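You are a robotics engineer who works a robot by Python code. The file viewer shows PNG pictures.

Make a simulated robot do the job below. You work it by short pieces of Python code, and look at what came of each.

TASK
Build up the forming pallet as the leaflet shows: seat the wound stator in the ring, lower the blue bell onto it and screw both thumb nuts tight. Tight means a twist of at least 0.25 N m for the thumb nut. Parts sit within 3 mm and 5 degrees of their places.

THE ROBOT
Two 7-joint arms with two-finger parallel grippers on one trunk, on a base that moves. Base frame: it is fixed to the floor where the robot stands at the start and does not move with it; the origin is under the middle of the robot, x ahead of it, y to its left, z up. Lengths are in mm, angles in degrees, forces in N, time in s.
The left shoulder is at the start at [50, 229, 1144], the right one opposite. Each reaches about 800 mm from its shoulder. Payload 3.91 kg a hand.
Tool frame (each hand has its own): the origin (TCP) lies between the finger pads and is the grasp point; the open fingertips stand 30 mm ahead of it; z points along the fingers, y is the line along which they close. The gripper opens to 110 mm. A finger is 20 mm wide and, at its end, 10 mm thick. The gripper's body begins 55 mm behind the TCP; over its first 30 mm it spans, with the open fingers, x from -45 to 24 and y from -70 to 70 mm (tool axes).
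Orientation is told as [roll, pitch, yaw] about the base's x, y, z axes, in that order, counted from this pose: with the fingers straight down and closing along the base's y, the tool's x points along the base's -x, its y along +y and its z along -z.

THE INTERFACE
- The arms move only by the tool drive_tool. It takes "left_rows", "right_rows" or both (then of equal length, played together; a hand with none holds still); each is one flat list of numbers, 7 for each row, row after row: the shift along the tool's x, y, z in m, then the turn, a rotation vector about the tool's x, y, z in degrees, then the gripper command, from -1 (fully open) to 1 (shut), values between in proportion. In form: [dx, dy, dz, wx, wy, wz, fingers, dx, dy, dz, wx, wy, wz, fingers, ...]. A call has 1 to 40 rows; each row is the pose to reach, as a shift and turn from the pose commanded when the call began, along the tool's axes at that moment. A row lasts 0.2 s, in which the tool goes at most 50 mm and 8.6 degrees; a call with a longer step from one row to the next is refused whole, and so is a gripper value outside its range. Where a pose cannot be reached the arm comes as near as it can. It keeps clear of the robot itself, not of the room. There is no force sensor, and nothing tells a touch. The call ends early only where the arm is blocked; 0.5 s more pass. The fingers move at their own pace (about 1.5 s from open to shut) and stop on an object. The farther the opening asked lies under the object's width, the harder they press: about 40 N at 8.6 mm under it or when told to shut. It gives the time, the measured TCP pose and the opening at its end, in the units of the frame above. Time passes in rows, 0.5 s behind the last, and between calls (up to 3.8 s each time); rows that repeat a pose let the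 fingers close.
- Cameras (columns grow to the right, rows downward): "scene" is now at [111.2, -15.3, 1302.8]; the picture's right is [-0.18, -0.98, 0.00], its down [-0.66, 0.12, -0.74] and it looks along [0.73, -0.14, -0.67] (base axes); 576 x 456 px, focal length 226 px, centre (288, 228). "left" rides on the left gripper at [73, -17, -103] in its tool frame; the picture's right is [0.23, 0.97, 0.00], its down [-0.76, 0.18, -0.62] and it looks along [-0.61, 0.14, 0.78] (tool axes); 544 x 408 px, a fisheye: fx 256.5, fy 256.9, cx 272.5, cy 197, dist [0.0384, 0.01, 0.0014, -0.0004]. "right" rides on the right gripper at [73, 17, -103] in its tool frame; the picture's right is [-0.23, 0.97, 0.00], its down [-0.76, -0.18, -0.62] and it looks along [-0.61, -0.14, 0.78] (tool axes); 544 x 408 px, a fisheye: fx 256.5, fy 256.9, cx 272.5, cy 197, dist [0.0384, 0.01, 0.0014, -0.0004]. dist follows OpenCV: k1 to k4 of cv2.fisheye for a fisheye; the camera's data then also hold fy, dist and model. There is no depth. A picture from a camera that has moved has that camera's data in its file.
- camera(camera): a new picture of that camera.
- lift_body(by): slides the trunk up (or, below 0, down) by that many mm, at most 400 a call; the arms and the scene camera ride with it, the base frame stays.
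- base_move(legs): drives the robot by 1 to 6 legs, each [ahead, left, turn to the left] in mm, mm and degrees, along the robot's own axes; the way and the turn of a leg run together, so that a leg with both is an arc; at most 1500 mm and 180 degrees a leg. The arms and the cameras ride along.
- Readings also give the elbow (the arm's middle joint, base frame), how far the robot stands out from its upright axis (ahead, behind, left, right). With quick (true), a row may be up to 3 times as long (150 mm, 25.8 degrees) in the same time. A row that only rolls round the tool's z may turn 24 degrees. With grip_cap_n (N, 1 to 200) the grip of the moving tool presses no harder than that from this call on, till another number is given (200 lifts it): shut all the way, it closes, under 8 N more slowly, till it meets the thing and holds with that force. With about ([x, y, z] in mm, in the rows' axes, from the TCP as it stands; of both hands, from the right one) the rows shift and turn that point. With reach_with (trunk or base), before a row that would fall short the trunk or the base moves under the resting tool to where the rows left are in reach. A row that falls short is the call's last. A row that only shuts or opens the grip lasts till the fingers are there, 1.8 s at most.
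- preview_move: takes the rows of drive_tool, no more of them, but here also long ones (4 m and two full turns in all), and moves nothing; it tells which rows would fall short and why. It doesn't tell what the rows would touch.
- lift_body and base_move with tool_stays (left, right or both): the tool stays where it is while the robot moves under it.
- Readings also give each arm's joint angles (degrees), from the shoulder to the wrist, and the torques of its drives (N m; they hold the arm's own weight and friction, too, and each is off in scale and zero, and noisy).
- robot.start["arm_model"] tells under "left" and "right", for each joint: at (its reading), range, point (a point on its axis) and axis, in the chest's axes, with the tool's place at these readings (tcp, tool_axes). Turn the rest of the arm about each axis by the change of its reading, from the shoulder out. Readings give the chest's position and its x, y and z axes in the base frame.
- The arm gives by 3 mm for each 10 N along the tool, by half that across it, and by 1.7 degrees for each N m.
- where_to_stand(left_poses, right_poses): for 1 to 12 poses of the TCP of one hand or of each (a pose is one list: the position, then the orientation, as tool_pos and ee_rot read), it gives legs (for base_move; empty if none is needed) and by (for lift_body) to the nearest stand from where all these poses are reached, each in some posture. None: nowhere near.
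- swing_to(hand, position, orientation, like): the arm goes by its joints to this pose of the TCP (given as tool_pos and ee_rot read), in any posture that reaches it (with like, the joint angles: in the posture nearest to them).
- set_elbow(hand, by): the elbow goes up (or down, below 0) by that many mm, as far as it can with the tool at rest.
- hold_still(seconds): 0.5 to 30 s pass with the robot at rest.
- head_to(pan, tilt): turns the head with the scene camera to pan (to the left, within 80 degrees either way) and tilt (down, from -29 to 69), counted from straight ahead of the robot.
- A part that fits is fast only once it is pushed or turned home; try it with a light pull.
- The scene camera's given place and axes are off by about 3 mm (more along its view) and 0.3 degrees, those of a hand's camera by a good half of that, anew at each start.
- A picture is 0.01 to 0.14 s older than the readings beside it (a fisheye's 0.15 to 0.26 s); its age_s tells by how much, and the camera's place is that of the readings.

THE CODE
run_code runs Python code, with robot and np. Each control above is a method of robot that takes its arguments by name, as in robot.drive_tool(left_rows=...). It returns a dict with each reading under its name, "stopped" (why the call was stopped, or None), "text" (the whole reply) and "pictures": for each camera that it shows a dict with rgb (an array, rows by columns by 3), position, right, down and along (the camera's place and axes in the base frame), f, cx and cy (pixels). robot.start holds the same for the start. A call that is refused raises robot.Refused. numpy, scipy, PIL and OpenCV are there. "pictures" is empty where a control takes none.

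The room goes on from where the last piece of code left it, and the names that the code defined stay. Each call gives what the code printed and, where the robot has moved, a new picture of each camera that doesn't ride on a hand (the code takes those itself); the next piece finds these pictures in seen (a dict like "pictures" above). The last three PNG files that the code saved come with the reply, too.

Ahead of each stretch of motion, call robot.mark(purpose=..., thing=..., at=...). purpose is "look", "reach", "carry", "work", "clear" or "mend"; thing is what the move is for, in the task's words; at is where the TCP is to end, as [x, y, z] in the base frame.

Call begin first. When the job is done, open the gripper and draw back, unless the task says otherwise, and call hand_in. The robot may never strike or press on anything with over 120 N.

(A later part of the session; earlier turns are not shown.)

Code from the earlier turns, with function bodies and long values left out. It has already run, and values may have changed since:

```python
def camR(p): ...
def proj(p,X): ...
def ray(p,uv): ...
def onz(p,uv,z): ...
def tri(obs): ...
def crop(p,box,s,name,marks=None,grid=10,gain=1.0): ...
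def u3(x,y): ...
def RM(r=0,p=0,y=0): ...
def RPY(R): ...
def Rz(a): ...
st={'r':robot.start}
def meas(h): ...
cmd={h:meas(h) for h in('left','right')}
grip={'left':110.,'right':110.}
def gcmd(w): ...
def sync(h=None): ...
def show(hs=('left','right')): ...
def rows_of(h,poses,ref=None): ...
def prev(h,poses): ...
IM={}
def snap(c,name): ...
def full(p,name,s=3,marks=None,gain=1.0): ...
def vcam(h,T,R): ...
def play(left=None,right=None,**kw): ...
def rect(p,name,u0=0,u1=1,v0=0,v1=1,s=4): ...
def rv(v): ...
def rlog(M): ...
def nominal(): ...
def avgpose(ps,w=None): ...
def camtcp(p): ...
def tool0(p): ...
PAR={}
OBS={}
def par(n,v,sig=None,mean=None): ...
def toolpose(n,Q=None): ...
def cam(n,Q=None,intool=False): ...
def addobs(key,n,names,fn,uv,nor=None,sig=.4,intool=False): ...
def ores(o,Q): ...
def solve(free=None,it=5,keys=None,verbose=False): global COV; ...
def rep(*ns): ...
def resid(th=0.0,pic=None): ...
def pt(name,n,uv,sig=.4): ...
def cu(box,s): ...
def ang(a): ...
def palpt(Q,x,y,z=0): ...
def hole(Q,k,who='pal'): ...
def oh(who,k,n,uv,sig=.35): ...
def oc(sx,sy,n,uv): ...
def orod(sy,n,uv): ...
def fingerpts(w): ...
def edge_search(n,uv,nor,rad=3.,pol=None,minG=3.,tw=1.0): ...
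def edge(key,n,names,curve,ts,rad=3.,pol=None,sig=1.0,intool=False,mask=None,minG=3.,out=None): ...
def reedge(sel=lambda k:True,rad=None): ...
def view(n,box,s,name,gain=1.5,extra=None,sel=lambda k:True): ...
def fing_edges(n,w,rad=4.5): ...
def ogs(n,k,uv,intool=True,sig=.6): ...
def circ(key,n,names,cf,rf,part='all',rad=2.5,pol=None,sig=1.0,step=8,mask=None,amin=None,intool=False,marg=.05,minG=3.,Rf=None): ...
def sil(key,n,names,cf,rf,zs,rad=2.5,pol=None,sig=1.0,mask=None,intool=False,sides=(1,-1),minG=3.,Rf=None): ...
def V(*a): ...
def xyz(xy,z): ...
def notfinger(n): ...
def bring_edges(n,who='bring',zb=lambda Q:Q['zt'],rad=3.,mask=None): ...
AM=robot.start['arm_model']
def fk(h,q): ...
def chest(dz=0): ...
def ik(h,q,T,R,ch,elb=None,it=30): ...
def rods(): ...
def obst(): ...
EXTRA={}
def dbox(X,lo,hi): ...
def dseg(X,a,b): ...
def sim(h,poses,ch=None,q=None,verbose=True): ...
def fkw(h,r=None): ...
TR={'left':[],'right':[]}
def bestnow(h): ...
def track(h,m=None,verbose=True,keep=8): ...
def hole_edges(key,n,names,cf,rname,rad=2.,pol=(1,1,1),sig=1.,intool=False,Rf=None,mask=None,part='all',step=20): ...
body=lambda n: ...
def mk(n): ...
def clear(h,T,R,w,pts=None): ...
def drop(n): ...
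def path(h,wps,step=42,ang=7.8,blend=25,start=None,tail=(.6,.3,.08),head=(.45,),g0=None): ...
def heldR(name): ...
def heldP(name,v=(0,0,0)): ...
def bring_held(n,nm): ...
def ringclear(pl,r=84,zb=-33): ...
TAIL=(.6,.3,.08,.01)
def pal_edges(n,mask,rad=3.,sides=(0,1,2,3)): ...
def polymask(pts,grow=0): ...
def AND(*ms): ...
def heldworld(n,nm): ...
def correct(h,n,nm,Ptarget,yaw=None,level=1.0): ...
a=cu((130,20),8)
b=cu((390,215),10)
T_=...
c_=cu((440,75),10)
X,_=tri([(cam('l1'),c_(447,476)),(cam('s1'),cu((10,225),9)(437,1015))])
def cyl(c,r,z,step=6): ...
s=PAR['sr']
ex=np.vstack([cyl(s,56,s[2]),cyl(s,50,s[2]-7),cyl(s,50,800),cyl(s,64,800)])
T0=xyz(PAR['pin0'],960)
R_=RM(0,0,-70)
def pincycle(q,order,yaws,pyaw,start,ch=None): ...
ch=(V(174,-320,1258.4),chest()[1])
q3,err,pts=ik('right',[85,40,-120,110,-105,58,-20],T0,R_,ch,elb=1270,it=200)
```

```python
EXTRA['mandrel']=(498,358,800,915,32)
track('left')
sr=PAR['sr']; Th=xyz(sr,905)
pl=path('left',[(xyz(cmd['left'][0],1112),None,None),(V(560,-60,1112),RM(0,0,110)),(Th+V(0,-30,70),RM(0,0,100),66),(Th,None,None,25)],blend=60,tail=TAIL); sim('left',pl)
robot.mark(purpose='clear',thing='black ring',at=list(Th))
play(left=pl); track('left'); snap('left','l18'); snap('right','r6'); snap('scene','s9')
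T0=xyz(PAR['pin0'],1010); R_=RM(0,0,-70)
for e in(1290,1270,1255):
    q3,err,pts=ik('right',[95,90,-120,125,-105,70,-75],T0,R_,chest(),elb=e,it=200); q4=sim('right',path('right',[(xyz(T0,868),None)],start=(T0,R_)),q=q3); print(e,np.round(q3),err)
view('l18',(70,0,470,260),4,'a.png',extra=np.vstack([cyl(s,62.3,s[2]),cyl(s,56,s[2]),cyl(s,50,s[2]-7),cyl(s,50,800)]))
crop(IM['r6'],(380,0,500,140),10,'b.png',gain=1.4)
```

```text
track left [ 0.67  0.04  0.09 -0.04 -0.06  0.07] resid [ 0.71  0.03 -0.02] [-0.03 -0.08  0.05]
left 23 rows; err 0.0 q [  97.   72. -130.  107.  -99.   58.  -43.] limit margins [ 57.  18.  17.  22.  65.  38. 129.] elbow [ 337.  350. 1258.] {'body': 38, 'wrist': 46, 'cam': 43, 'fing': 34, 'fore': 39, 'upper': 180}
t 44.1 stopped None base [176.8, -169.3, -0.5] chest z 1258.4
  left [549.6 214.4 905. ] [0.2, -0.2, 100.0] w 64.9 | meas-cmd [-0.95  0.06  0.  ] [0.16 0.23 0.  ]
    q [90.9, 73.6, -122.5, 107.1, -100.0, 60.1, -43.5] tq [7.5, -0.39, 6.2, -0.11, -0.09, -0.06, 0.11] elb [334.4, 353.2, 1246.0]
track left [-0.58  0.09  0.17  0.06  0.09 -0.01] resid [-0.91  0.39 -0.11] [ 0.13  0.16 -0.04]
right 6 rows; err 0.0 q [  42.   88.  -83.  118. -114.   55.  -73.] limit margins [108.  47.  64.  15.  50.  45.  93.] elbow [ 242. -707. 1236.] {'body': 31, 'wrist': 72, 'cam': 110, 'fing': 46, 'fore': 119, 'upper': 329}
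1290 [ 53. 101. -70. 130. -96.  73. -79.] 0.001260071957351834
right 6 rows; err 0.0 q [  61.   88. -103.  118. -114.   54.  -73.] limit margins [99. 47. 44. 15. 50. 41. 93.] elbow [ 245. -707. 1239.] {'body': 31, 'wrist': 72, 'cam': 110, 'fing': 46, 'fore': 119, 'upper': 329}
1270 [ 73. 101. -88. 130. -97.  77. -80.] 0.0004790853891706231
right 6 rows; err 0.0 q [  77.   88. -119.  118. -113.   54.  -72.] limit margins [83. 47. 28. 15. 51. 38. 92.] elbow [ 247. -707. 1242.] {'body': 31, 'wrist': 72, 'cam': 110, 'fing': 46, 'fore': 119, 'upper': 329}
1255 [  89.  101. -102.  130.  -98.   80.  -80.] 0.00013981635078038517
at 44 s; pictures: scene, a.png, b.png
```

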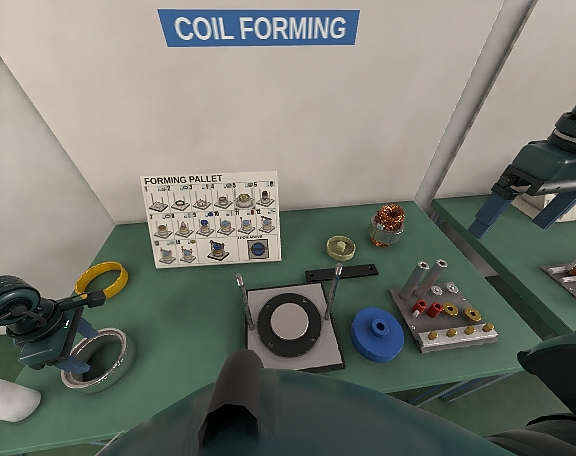

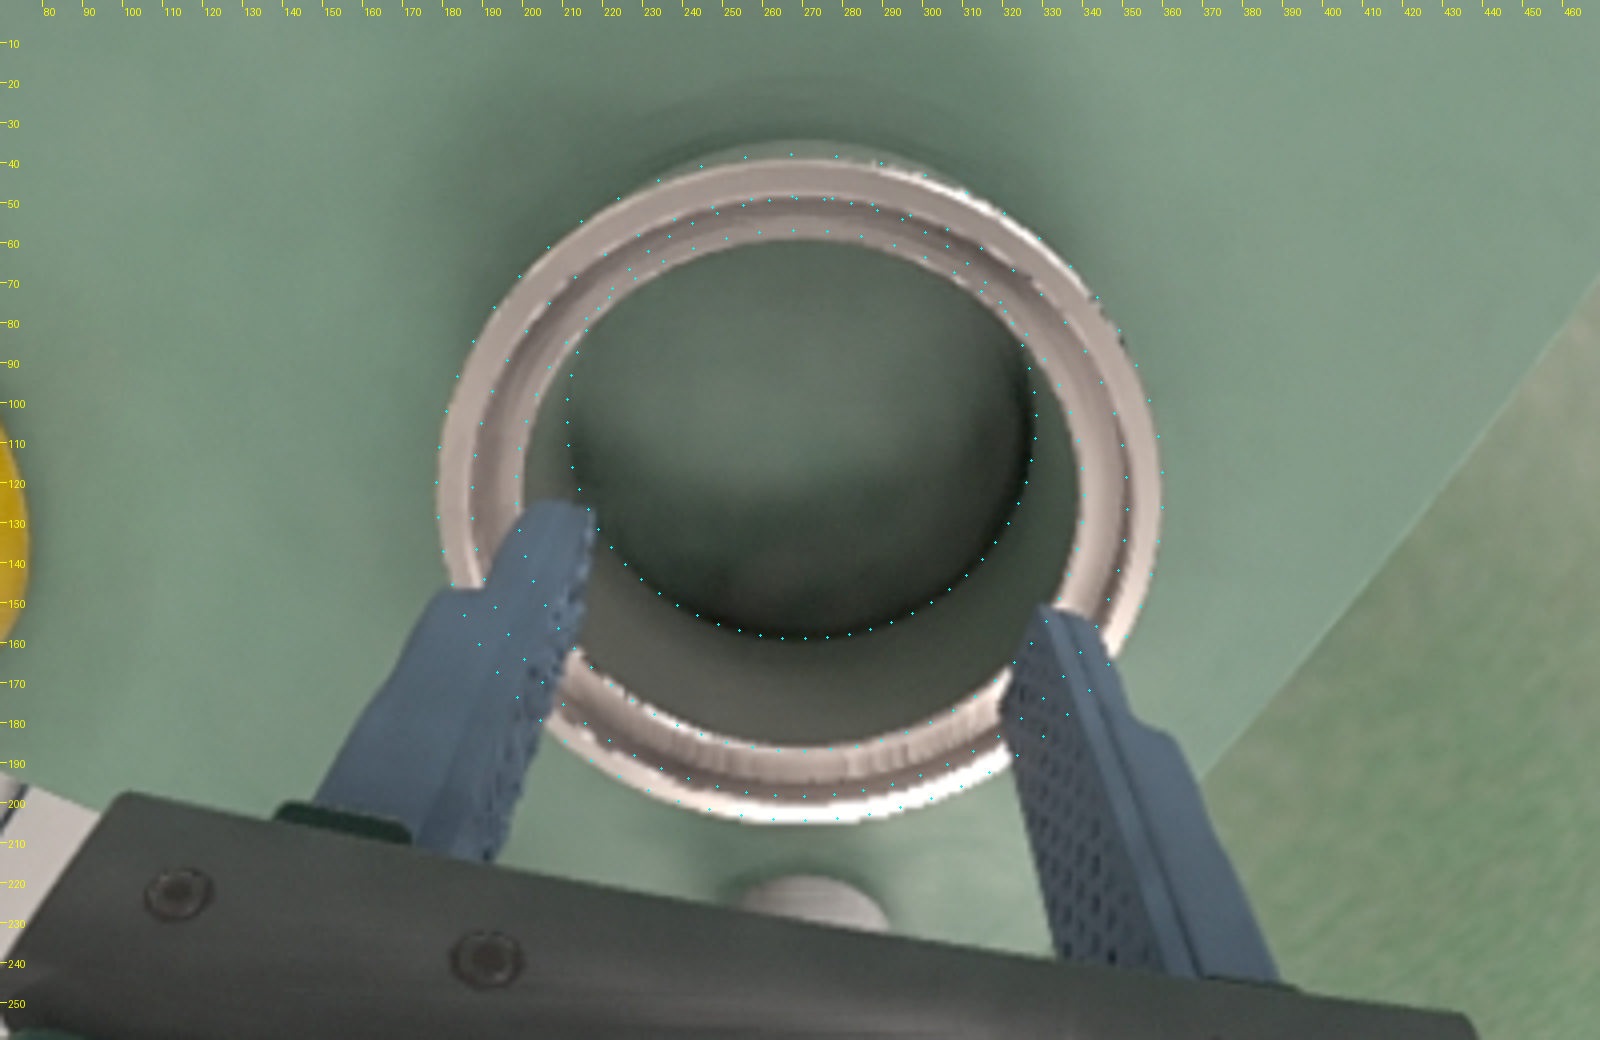

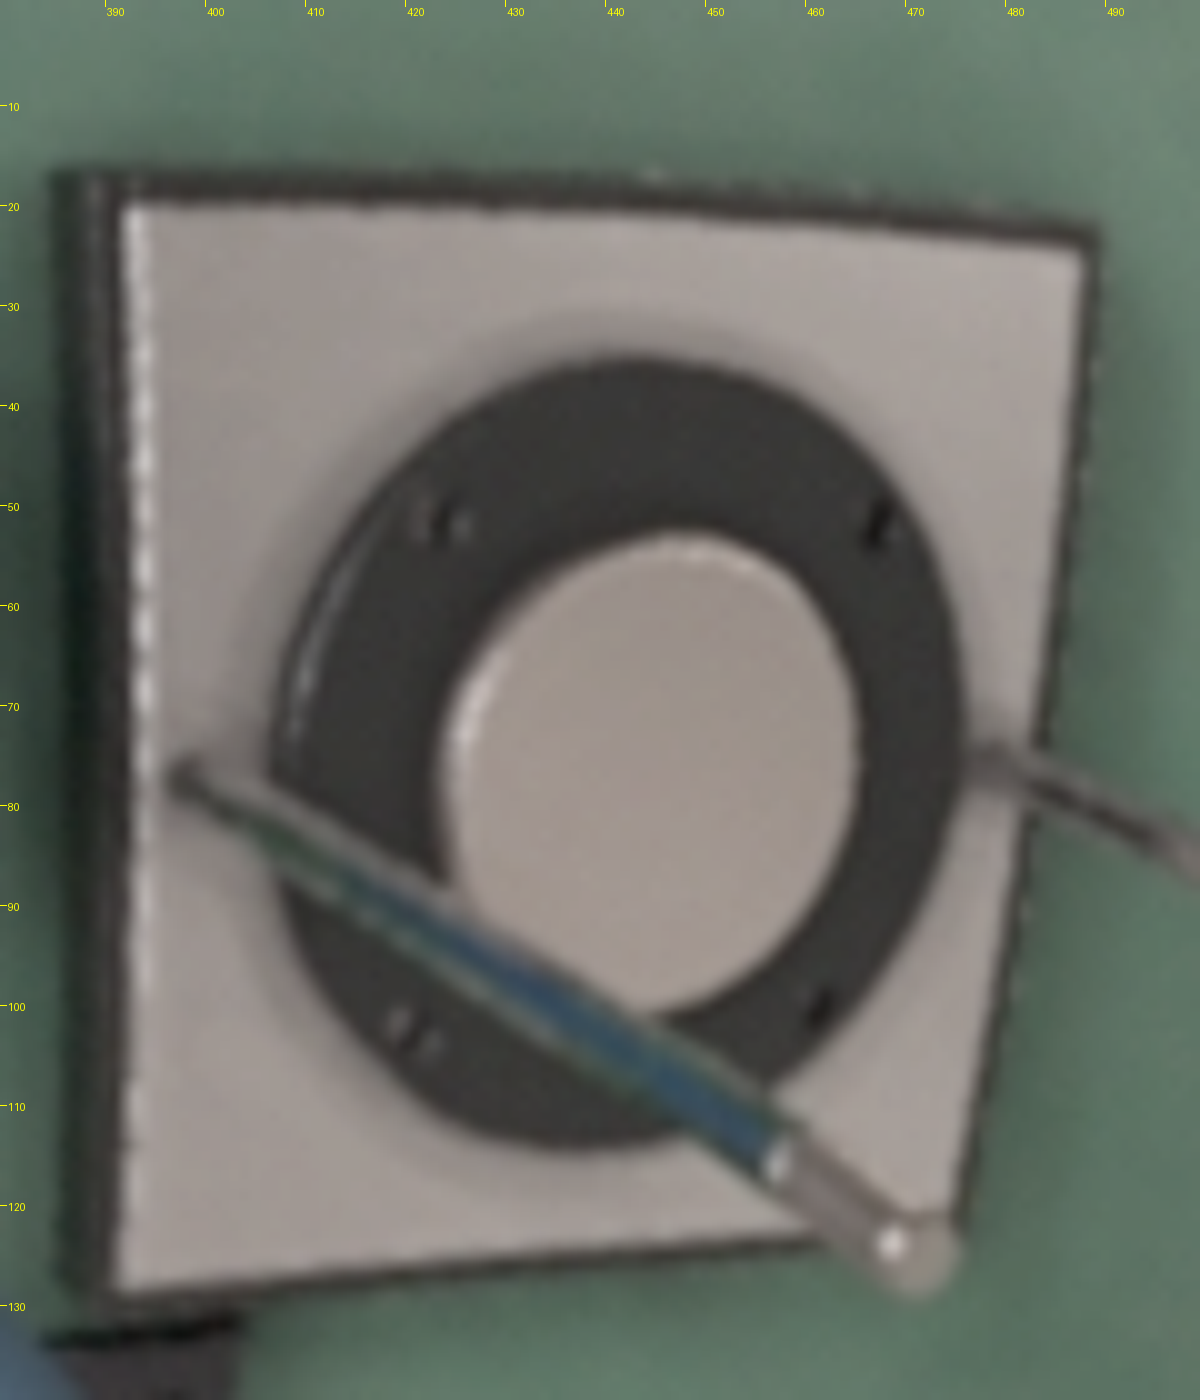

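```python
qh,err,pts=ik('right',[100,100,-115,130,-100,80,-80],T0,R_,chest(),elb=1243,it=200); print(qh,err)
q0=np.array(st['r']['right_joint angles']); ch=chest()
for t in np.linspace(0,1,6):
    p,R,pts,_=fk('right',q0+(qh-q0)*t); print(np.round(ch[1]@p+ch[0]),np.round(RPY(ch[1]@R)),np.round(ch[1]@pts[3]+ch[0]))
robot.mark(purpose='reach',thing='pin',at=list(xyz(PAR['pin0'],870)))
r=robot.swing_to(hand='right',position=[float(v) for v in T0],orientation=[0,0,-70],like=[float(v) for v in qh]); st['r']=r; sync('right'); show(('right',))
TR['right']=[]; track('right'); snap('right','r7')
grip['right']=30
pl=path('right',[(xyz(PAR['pin0'],905),R_,30)],step=26,tail=TAIL); sim('right',pl)
play(right=pl); track('right'); snap('right','r8')
view('r8',(100,0,450,260),5,'a.png',extra=np.vstack([cyl(PAR['pin%d'%k],6.5,854,30) for k in range(4)]))
full(IM['r7'],'b.png',gain=1.3)
```

```text
[ 100.64  101.53 -112.23  130.3   -99.31   82.42  -80.69] 0.0005908229673756136
[ 477. -575. 1200.] [-0.  0. -0.] [ 238. -708. 1267.]
[ 481. -580. 1167.] [ -2.  -0. -15.] [ 228. -709. 1271.]
[ 480. -587. 1130.] [ -3.  -1. -30.] [ 216. -709. 1271.]
[ 472. -592. 1091.] [ -3.  -2. -44.] [ 203. -708. 1267.]
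[ 460. -589. 1051.] [ -2.  -2. -57.] [ 189. -707. 1257.]
[ 446. -577. 1010.] [ -0.  -0. -70.] [ 178. -705. 1243.]
t 47.2 stopped None base [176.8, -169.3, -0.5] chest z 1256.5
  right [ 446.1 -577.8 1011. ] [0.3, -0.1, -69.9] w 110.0 | meas-cmd [0. 0. 0.] [0. 0. 0.]
    q [76.8, 101.0, -90.7, 130.5, -97.2, 77.7, -80.4] tq [3.01, 1.2, 4.98, 1.36, -0.05, 0.14, -0.08] elb [181.5, -708.0, 1265.0]
track right [0.04 0.15 0.04 0.02 0.04 0.07] resid [0. 0. 0.] [ 0. -0. -0.]
right 8 rows; err 0.0 q [  68.   92. -103.  122. -110.   60.  -75.] limit margins [94. 47. 44. 14. 54. 39. 92.] elbow [ 224. -709. 1249.] {'body': 31, 'wrist': 87, 'cam': 129, 'fing': 79, 'fore': 145, 'upper': 328}
t 49.1 stopped None base [176.8, -169.3, -0.5] chest z 1256.5
  right [ 445.9 -577.4  903.7] [0.0, 0.2, -70.0] w 30.8 | meas-cmd [-0.17 -0.19 -1.3 ] [ 0.19  0.07 -0.  ]
    q [64.9, 92.3, -100.6, 122.3, -109.9, 59.8, -75.2] tq [4.25, 3.38, 4.28, 1.96, -0.11, 0.04, -0.01] elb [226.8, -708.3, 1252.1]
track right [-0.63  0.1  -0.46  0.08  0.06  0.04] resid [-0.42 -0.03 -0.37] [0.06 0.01 0.03]
at 49 s; pictures: scene, a.png, b.png
```

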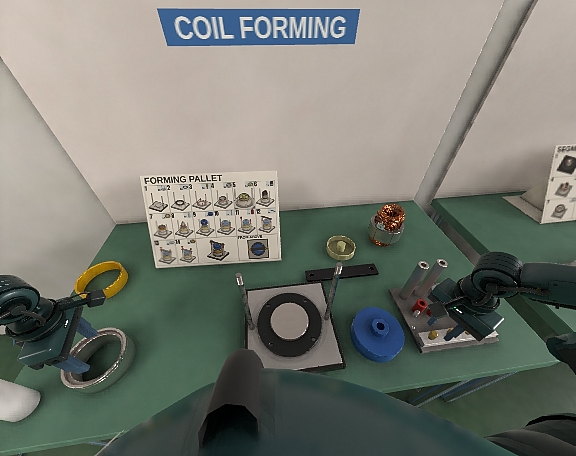

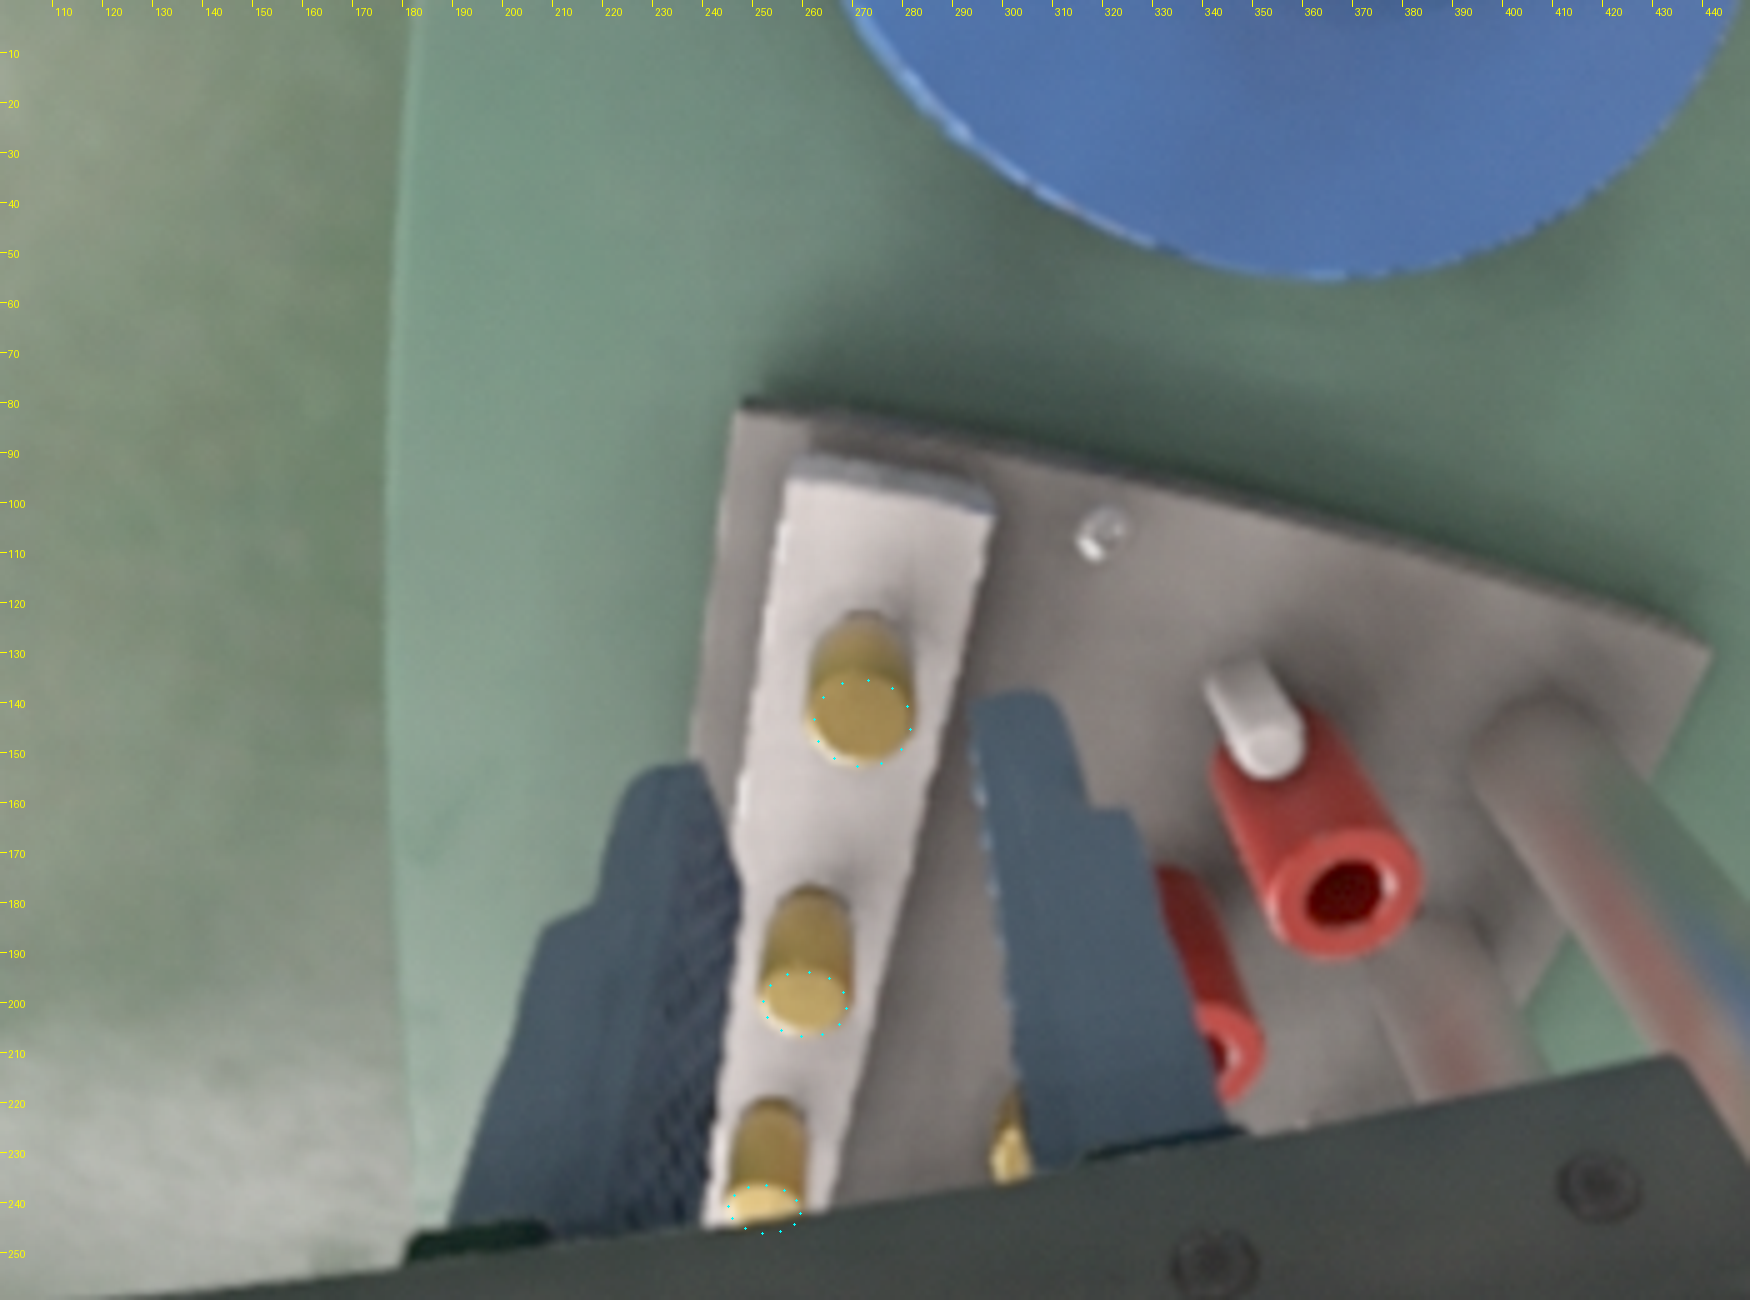

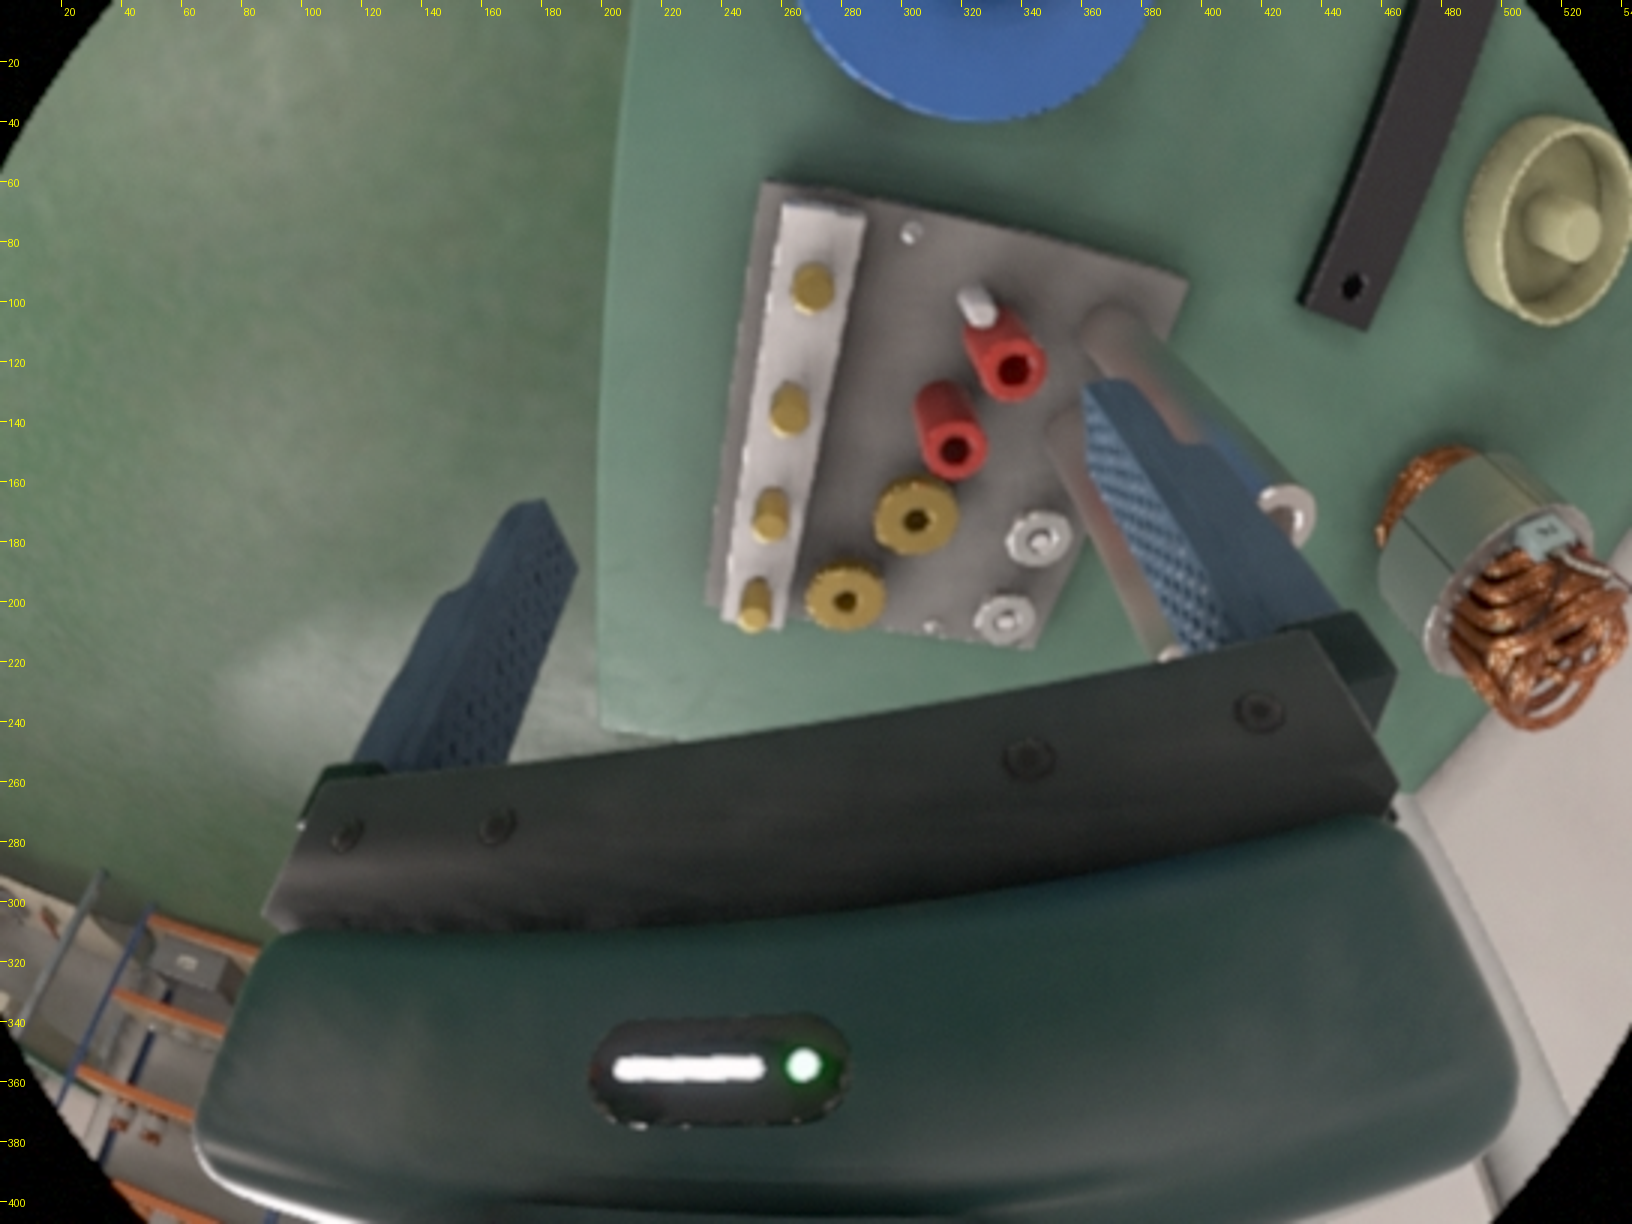

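```python
def setbest(n,h):
    IM[n]['best']=avgpose([IM[n]['tcp'],camtcp(IM[n]),cmd[h]],[1,1,.7])
PRI_r7=None
IM['r7']['sig']=[1,1,1,.2,.2,.2]
par('pind',[7,16,853]);  # head radius, head height, top z
a=u3
for k,uv in(('nut0',a(916,520)),('nut1',a(845,600)),('slv0',a(1014,370)),('slv1',a(955,450)),('wsh0',a(1039,538)),('wsh1',a(1005,620))): pt(k,'r7',uv,.5)
pt('slv0','r8',cu((100,0),5)(1346,893),.5)
def pin_edges(k,n,rad=2.5):
    nm='pin%d'%k; m=AND(body(n)) if n[0]!='s' else None; kw=dict(pol=[.2,.4,1],mask=m,minG=8)
    circ((nm,'t'),n,[nm,'pind'],lambda Q:xyz(Q[nm],Q['pind'][2]),lambda Q:Q['pind'][0]-.3,'away',rad,step=15,**kw)
    circ((nm,'b'),n,[nm,'pind'],lambda Q:xyz(Q[nm],Q['pind'][2]-Q['pind'][1]),lambda Q:Q['pind'][0]-.3,'nearall',rad,step=15,sig=1.5,**kw)
    sil((nm,'s'),n,[nm,'pind'],lambda Q:xyz(Q[nm],Q['pind'][2]),lambda Q:Q['pind'][0],np.arange(-13,-1,3.),rad,**kw)
for k in range(4):
    for n in('r1','r2','s1'): OBS.pop(('pin%d'%k,n))
    PAR['pin%d'%k][:2]=PAR['pin0'][:2]+k*50*ang(-93.5)[0][:2]
    for n in('r1','r7','r8','s1'):
        if not(n=='r8' and k==3): pin_edges(k,n)
fr=['pin0','pin1','pin2','pin3','pind','n_r7','n_r8']
solve(fr); reedge(lambda k:str(k[0]).count('pin'),2); solve()
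rep(*fr,'slv0','slv1','nut0','nut1','wsh0','wsh1','tube0','tube1','m_right','pal')
view('r8',(230,105,310,255),9,'a.png')
```

```text
pin0 [ 446.41 -577.73  852.5 ] +- [ 0.36  0.47 50.  ]
pin1 [ 443.23 -627.77  851.32] +- [ 0.38  0.67 50.  ]
pin2 [ 440.23 -677.77  852.93] +- [ 0.45  0.82 50.  ]
pin3 [ 437.13 -727.21  853.65] +- [ 0.5   0.98 50.  ]
pind [  7.66  18.39 848.78] +- [0.11 0.79 1.11]
n_r7 [ 0.25 -0.12 -0.17 -0.01 -0.01  0.03] +- [0.57 0.61 0.77 0.16 0.17 0.13]
n_r8 [ 0.16  0.01 -0.08  0.   -0.01  0.  ] +- [0.31 0.34 0.37 0.08 0.08 0.08]
slv0 [ 522.83 -595.92  852.55] +- [0.75 0.72 1.54]
slv1 [ 507.24 -631.03  854.91] +- [0.82 1.01 2.26]
nut0 [ 504.42 -681.26  828.81] +- [0.87 1.41 2.59]
nut1 [ 479.56 -730.57  828.62] +- [0.79 1.77 2.65]
wsh0 [ 564.4  -685.1   826.32] +- [1.3  1.51 2.74]
wsh1 [ 560.71 -734.14  828.12] +- [1.35 1.96 2.88]
tube0 [ 570.02 -585.38  961.02] +- [1.19 0.66 1.72]
tube1 [ 567.03 -634.95  961.09] +- [1.28 0.95 1.87]
m_right [ 1.86 -1.67 -2.8  -0.04 -0.26  0.04] +- [0.19 0.27 0.46 0.11 0.1  0.06]
pal [ 552.14 -238.59  822.52   -3.47] +- [0.21 0.23 0.49 0.08]
at 49 s; pictures: a.png
```

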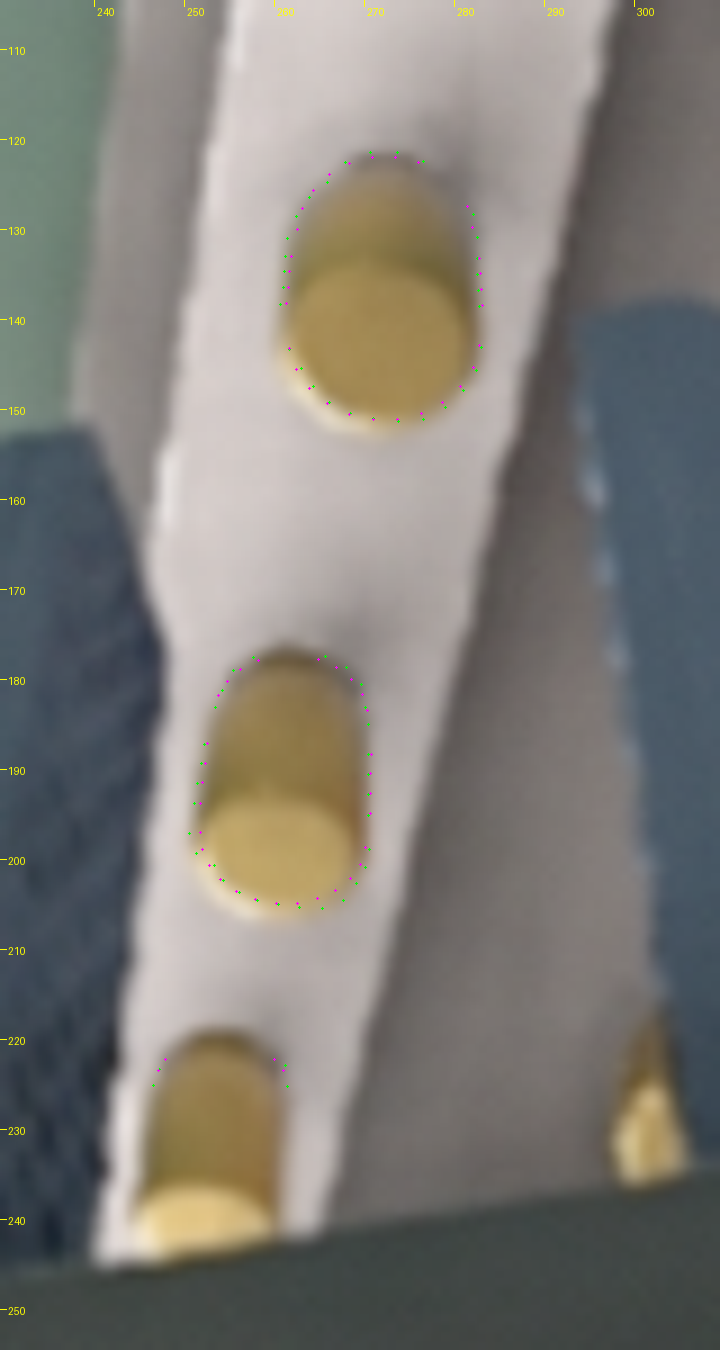

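```python
def grab(h,w=0,**kw):
    play(**{h:[(cmd[h][0],cmd[h][1],w)]},**kw); return st['r'][h+'_width']
Pk=xyz(PAR['pin0'],867)
robot.mark(purpose='reach',thing='pin',at=list(Pk))
play(right=path('right',[(Pk,R_,27)],step=14)); snap('right','r9')
uv=proj(cam('r9'),xyz(PAR['pin0'],849))[0]; col=IM['r9']['rgb'][int(uv[1]),int(uv[0])]; print(col)
if int(col[0])-int(col[2])>40:
    w=grab('right'); snap('right','r10')
    if 12<w<18:
        Hk=hole(PAR,2); robot.mark(purpose='carry',thing='pin',at=list(xyz(Hk,868)))
        pl=path('right',[(Pk+V(0,0,34),None,None,14),(Pk+V(0,0,70),None),(V(470,-440,990),RM(0,0,-58)),(xyz(Hk,965),RM(0,0,-46))],blend=40); sim('right',pl)
        play(right=pl); snap('right','r11'); track('right')
        sim('right',path('right',[(xyz(Hk,866),None)]))
        crop(IM['r11'],(170,0,400,260),5,'b.png',gain=1.3)
    crop(IM['r10'],(200,100,350,260),7,'a.png',gain=1.3)
```

```text
t 50.7 stopped None base [176.8, -169.3, -0.5] chest z 1256.5
  right [ 447.  -577.3  866.8] [-0.1, 0.2, -70.4] w 27.1 | meas-cmd [ 0.59  0.43 -0.2 ] [ 0.15  0.16 -0.4 ]
    q [61.1, 87.9, -103.0, 117.4, -113.2, 54.3, -72.8] tq [4.6, 3.98, 3.86, 2.45, -0.12, 0.0, 0.04] elb [243.6, -705.7, 1237.7]
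[125  98  48]
t 51.4 stopped None base [176.8, -169.3, -0.5] chest z 1256.5
  right [ 447.  -577.   866.7] [-0.4, -0.2, -70.4] w 14.4 | meas-cmd [ 0.59  0.73 -0.3 ] [-0.32  0.31 -0.4 ]
    q [61.1, 87.6, -103.0, 117.6, -113.8, 54.8, -72.1] tq [5.08, 4.85, 3.88, 2.37, -0.05, 0.08, -0.04] elb [247.3, -704.5, 1237.8]
right 13 rows; err 0.0 q [  72.   40.  -93.  126. -109.   87.  -48.] limit margins [97. 53. 45.  8. 51. 28. 97.] elbow [ 458. -585. 1179.] {'body': -5, 'wrist': 18, 'cam': 73, 'fing': 34, 'fore': 81, 'upper': 187}
STOPPED time: 54.0
left_tool_pos: [549.5, 214.3, 905.1]
left_ee_rot: [0.2, -0.2, 100.0]
left_width: 64.9
left_joint angles: [92.1, 73.8, -123.2, 107.5, -99.7, 60.5, -43.5]
left_joint torques: [7.96, -0.02, 6.35, -0.01, 0.08, 0.0, 0.02]
left_elbow: [330.0, 351.8, 1247.5]
right_tool_pos: [484.8, -358.4, 975.3]
right_ee_rot: [-0.4, -0.3, -52.6]
right_width: 14.4
right_joint angles: [75.3, 55.6, -94.6, 133.0, -107.5, 84.2, -49.2]
right_joint torques: [9.56, 0.52, 4.9, 2.37, 0.04, 0.17, -0.06]
right_elbow: [405.8, -644.8, 1203.2]
right joints allow a turn about the tool's z of: [230.0, -120.0]
trunk travel left (down, up): [-475.0, 28.0]
robot x, y, heading: [176.8, -169.3, -0.5]
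stands out: [432.0, 295.0, 588.0, 534.0]
chest position: [174.9, -168.0, 1255.4]
chest axes: [[1.0, -0.0073, 0.0], [0.0073, 1.0, 0.0], [0.0, 0.0, 1.0]]
head pan, tilt: [-10.6, 42.3]
stopped in row 11 (right hand): the arm was blocked; the commanded pose is now the measured one
t 54.0 stopped stopped in row 11 (right hand): the arm was blocked; the commanded pose is now the measured one base [176.8, -169.3, -0.5] chest z 1255.4
  right [ 484.8 -358.4  975.3] [-0.4, -0.3, -52.6] w 14.4 | meas-cmd [-11.89 -70.71  10.3 ] [-0.49  0.11 -6.6 ]
    q [75.3, 55.6, -94.6, 133.0, -107.5, 84.2, -49.2] tq [9.56, 0.52, 4.9, 2.37, 0.04, 0.17, -0.06] elb [405.8, -644.8, 1203.2]
track right [ -0.87 -43.91   6.81   0.21  -0.04  -3.3 ] resid [-11.57 -26.73   3.75] [-0.76  0.22 -3.23]
right 6 rows; err 0.0 q [  64.   38. -102.  116. -122.   76.  -46.] limit margins [ 96.  61.  45.  16.  42.  32. 123.] elbow [ 451. -574. 1139.] {'body': -5, 'wrist': 5, 'cam': 60, 'fing': 29, 'fore': 21, 'upper': 156}
at 54 s; pictures: scene, b.png, a.png
```

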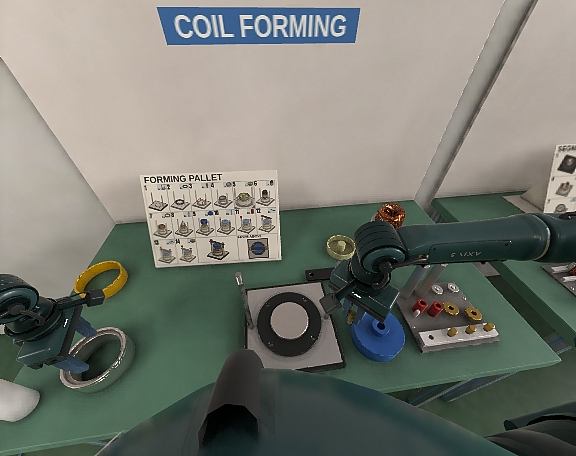

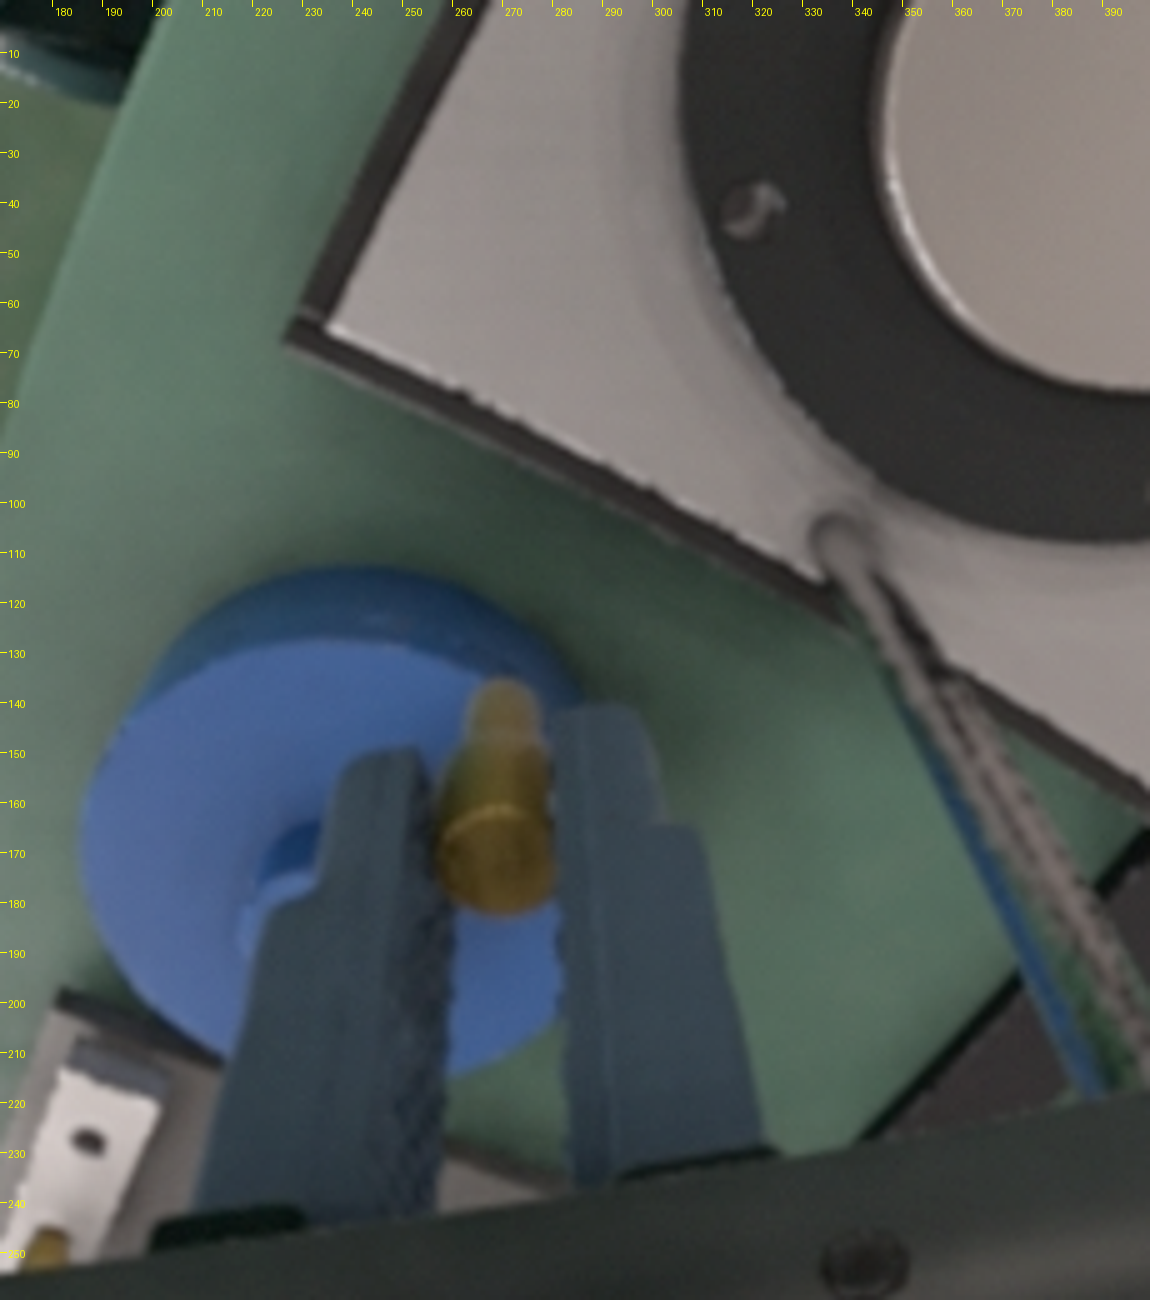

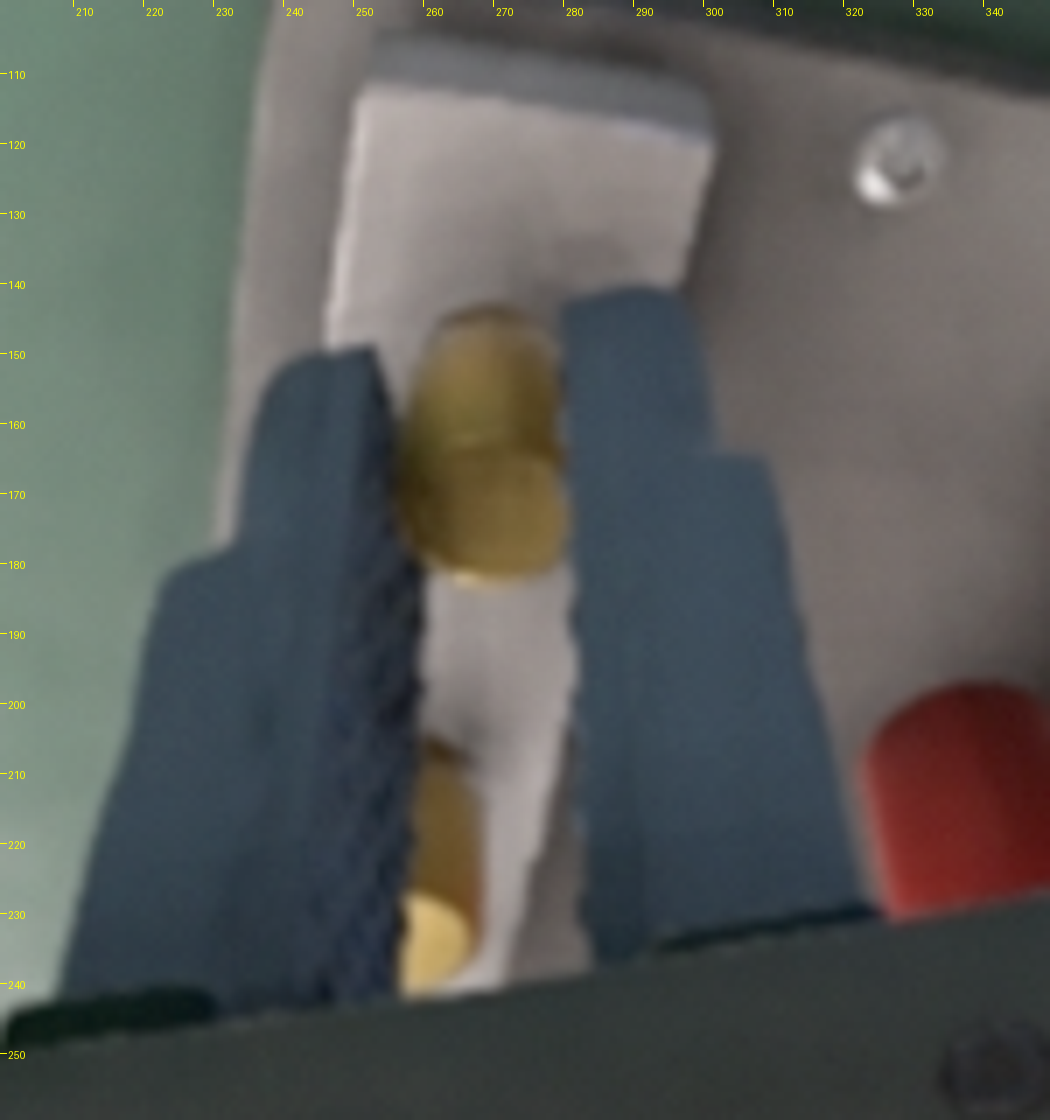

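```python
sync('right'); TR['right']=[]; track('right')
def dense(h,poses,start=None):
    out=[]; p0,R0_=start if start else cmd[h]
    for T,R,w in poses:
        d=rlog(R@R0_.T); k=max(1,int(np.ceil(max(np.linalg.norm(T-p0)/10,np.linalg.norm(d)/4))))
        for i in range(1,k+1): out.append((p0+(T-p0)*i/k,rv(d*i/k)@R0_,w))
        p0,R0_=T,R
    return out
def check(h,poses,q=None,ch=None,start=None,verbose=True):
    ch=ch or chest(); q=st['r'][h+'_joint angles'] if q is None else q; worst={}; em=0; lim=np.array(AM[h]['range']); lm=np.ones(7)*999
    for T,R,w in dense(h,poses,start):
        q,e,pts=ik(h,q,T,R,ch); em=max(em,e); lm=np.minimum(lm,np.minimum(q-lim[:,0],lim[:,1]-q))
        for k,v in clear(h,T,R,w,pts).items(): worst[k]=min(worst.get(k,999),v)
    if verbose: print(h,len(poses),'rows; err %.1f'%em,'q',np.round(q),'margins',np.round(lm),'elbow',np.round(pts[3]),worst)
    return q,worst,em
def go(left=None,right=None,minc=12,ignore=(),**kw):
    for h,pl in(('left',left),('right',right)):
        if pl:
            q,w,em=check(h,pl)
            bad={k:v for k,v in w.items() if v<minc and k not in ignore}
            if bad or em>2: raise RuntimeError('path not clear: %s err %.1f'%(bad,em))
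    r=play(left=left,right=right,**kw)
    if r['stopped']:
        for h in('left','right'):
            if h in r['stopped']: sync(h); TR[h]=[]
        raise RuntimeError('stopped')
    return r
print(clear('right',*meas('right'),14))
snap('scene','s10'); snap('right','r12')
A=IM['s9']['rgb'].astype(int);B=IM['s10']['rgb'].astype(int); print(IM['s9']['position'],IM['s10']['position'])
def palmodel():
    pc=PAR['pal'][:3]; e=[]
    for t in np.arange(-110,111,10.):
        for s in(1,-1): e+=[palpt(PAR,s*110.2,t),palpt(PAR,t,s*110.5)]
    return np.vstack([e,cyl(pc,84,pc[2]+8),cyl(pc,49.3,pc[2]+15.5)]+[cyl(hole(PAR,k),5.5,pc[2]+8,45) for k in range(4)]+[cyl(b,5,b[2]+229,45) for b in rods()])
view('s10',(225,260,365,385),9,'a.png',extra=palmodel()); view('r12',(200,0,500,230),5,'b.png',extra=palmodel())
```

```text
track right [-0.55  0.07  0.26 -0.06  0.05  0.07] resid [0. 0. 0.] [0. 0. 0.]
{'body': -5, 'wrist': 26, 'cam': 70, 'fing': 33}
[ 285.4 -184.7 1417.6] [ 285.4 -184.6 1413.8]
at 54 s; pictures: a.png, b.png
```

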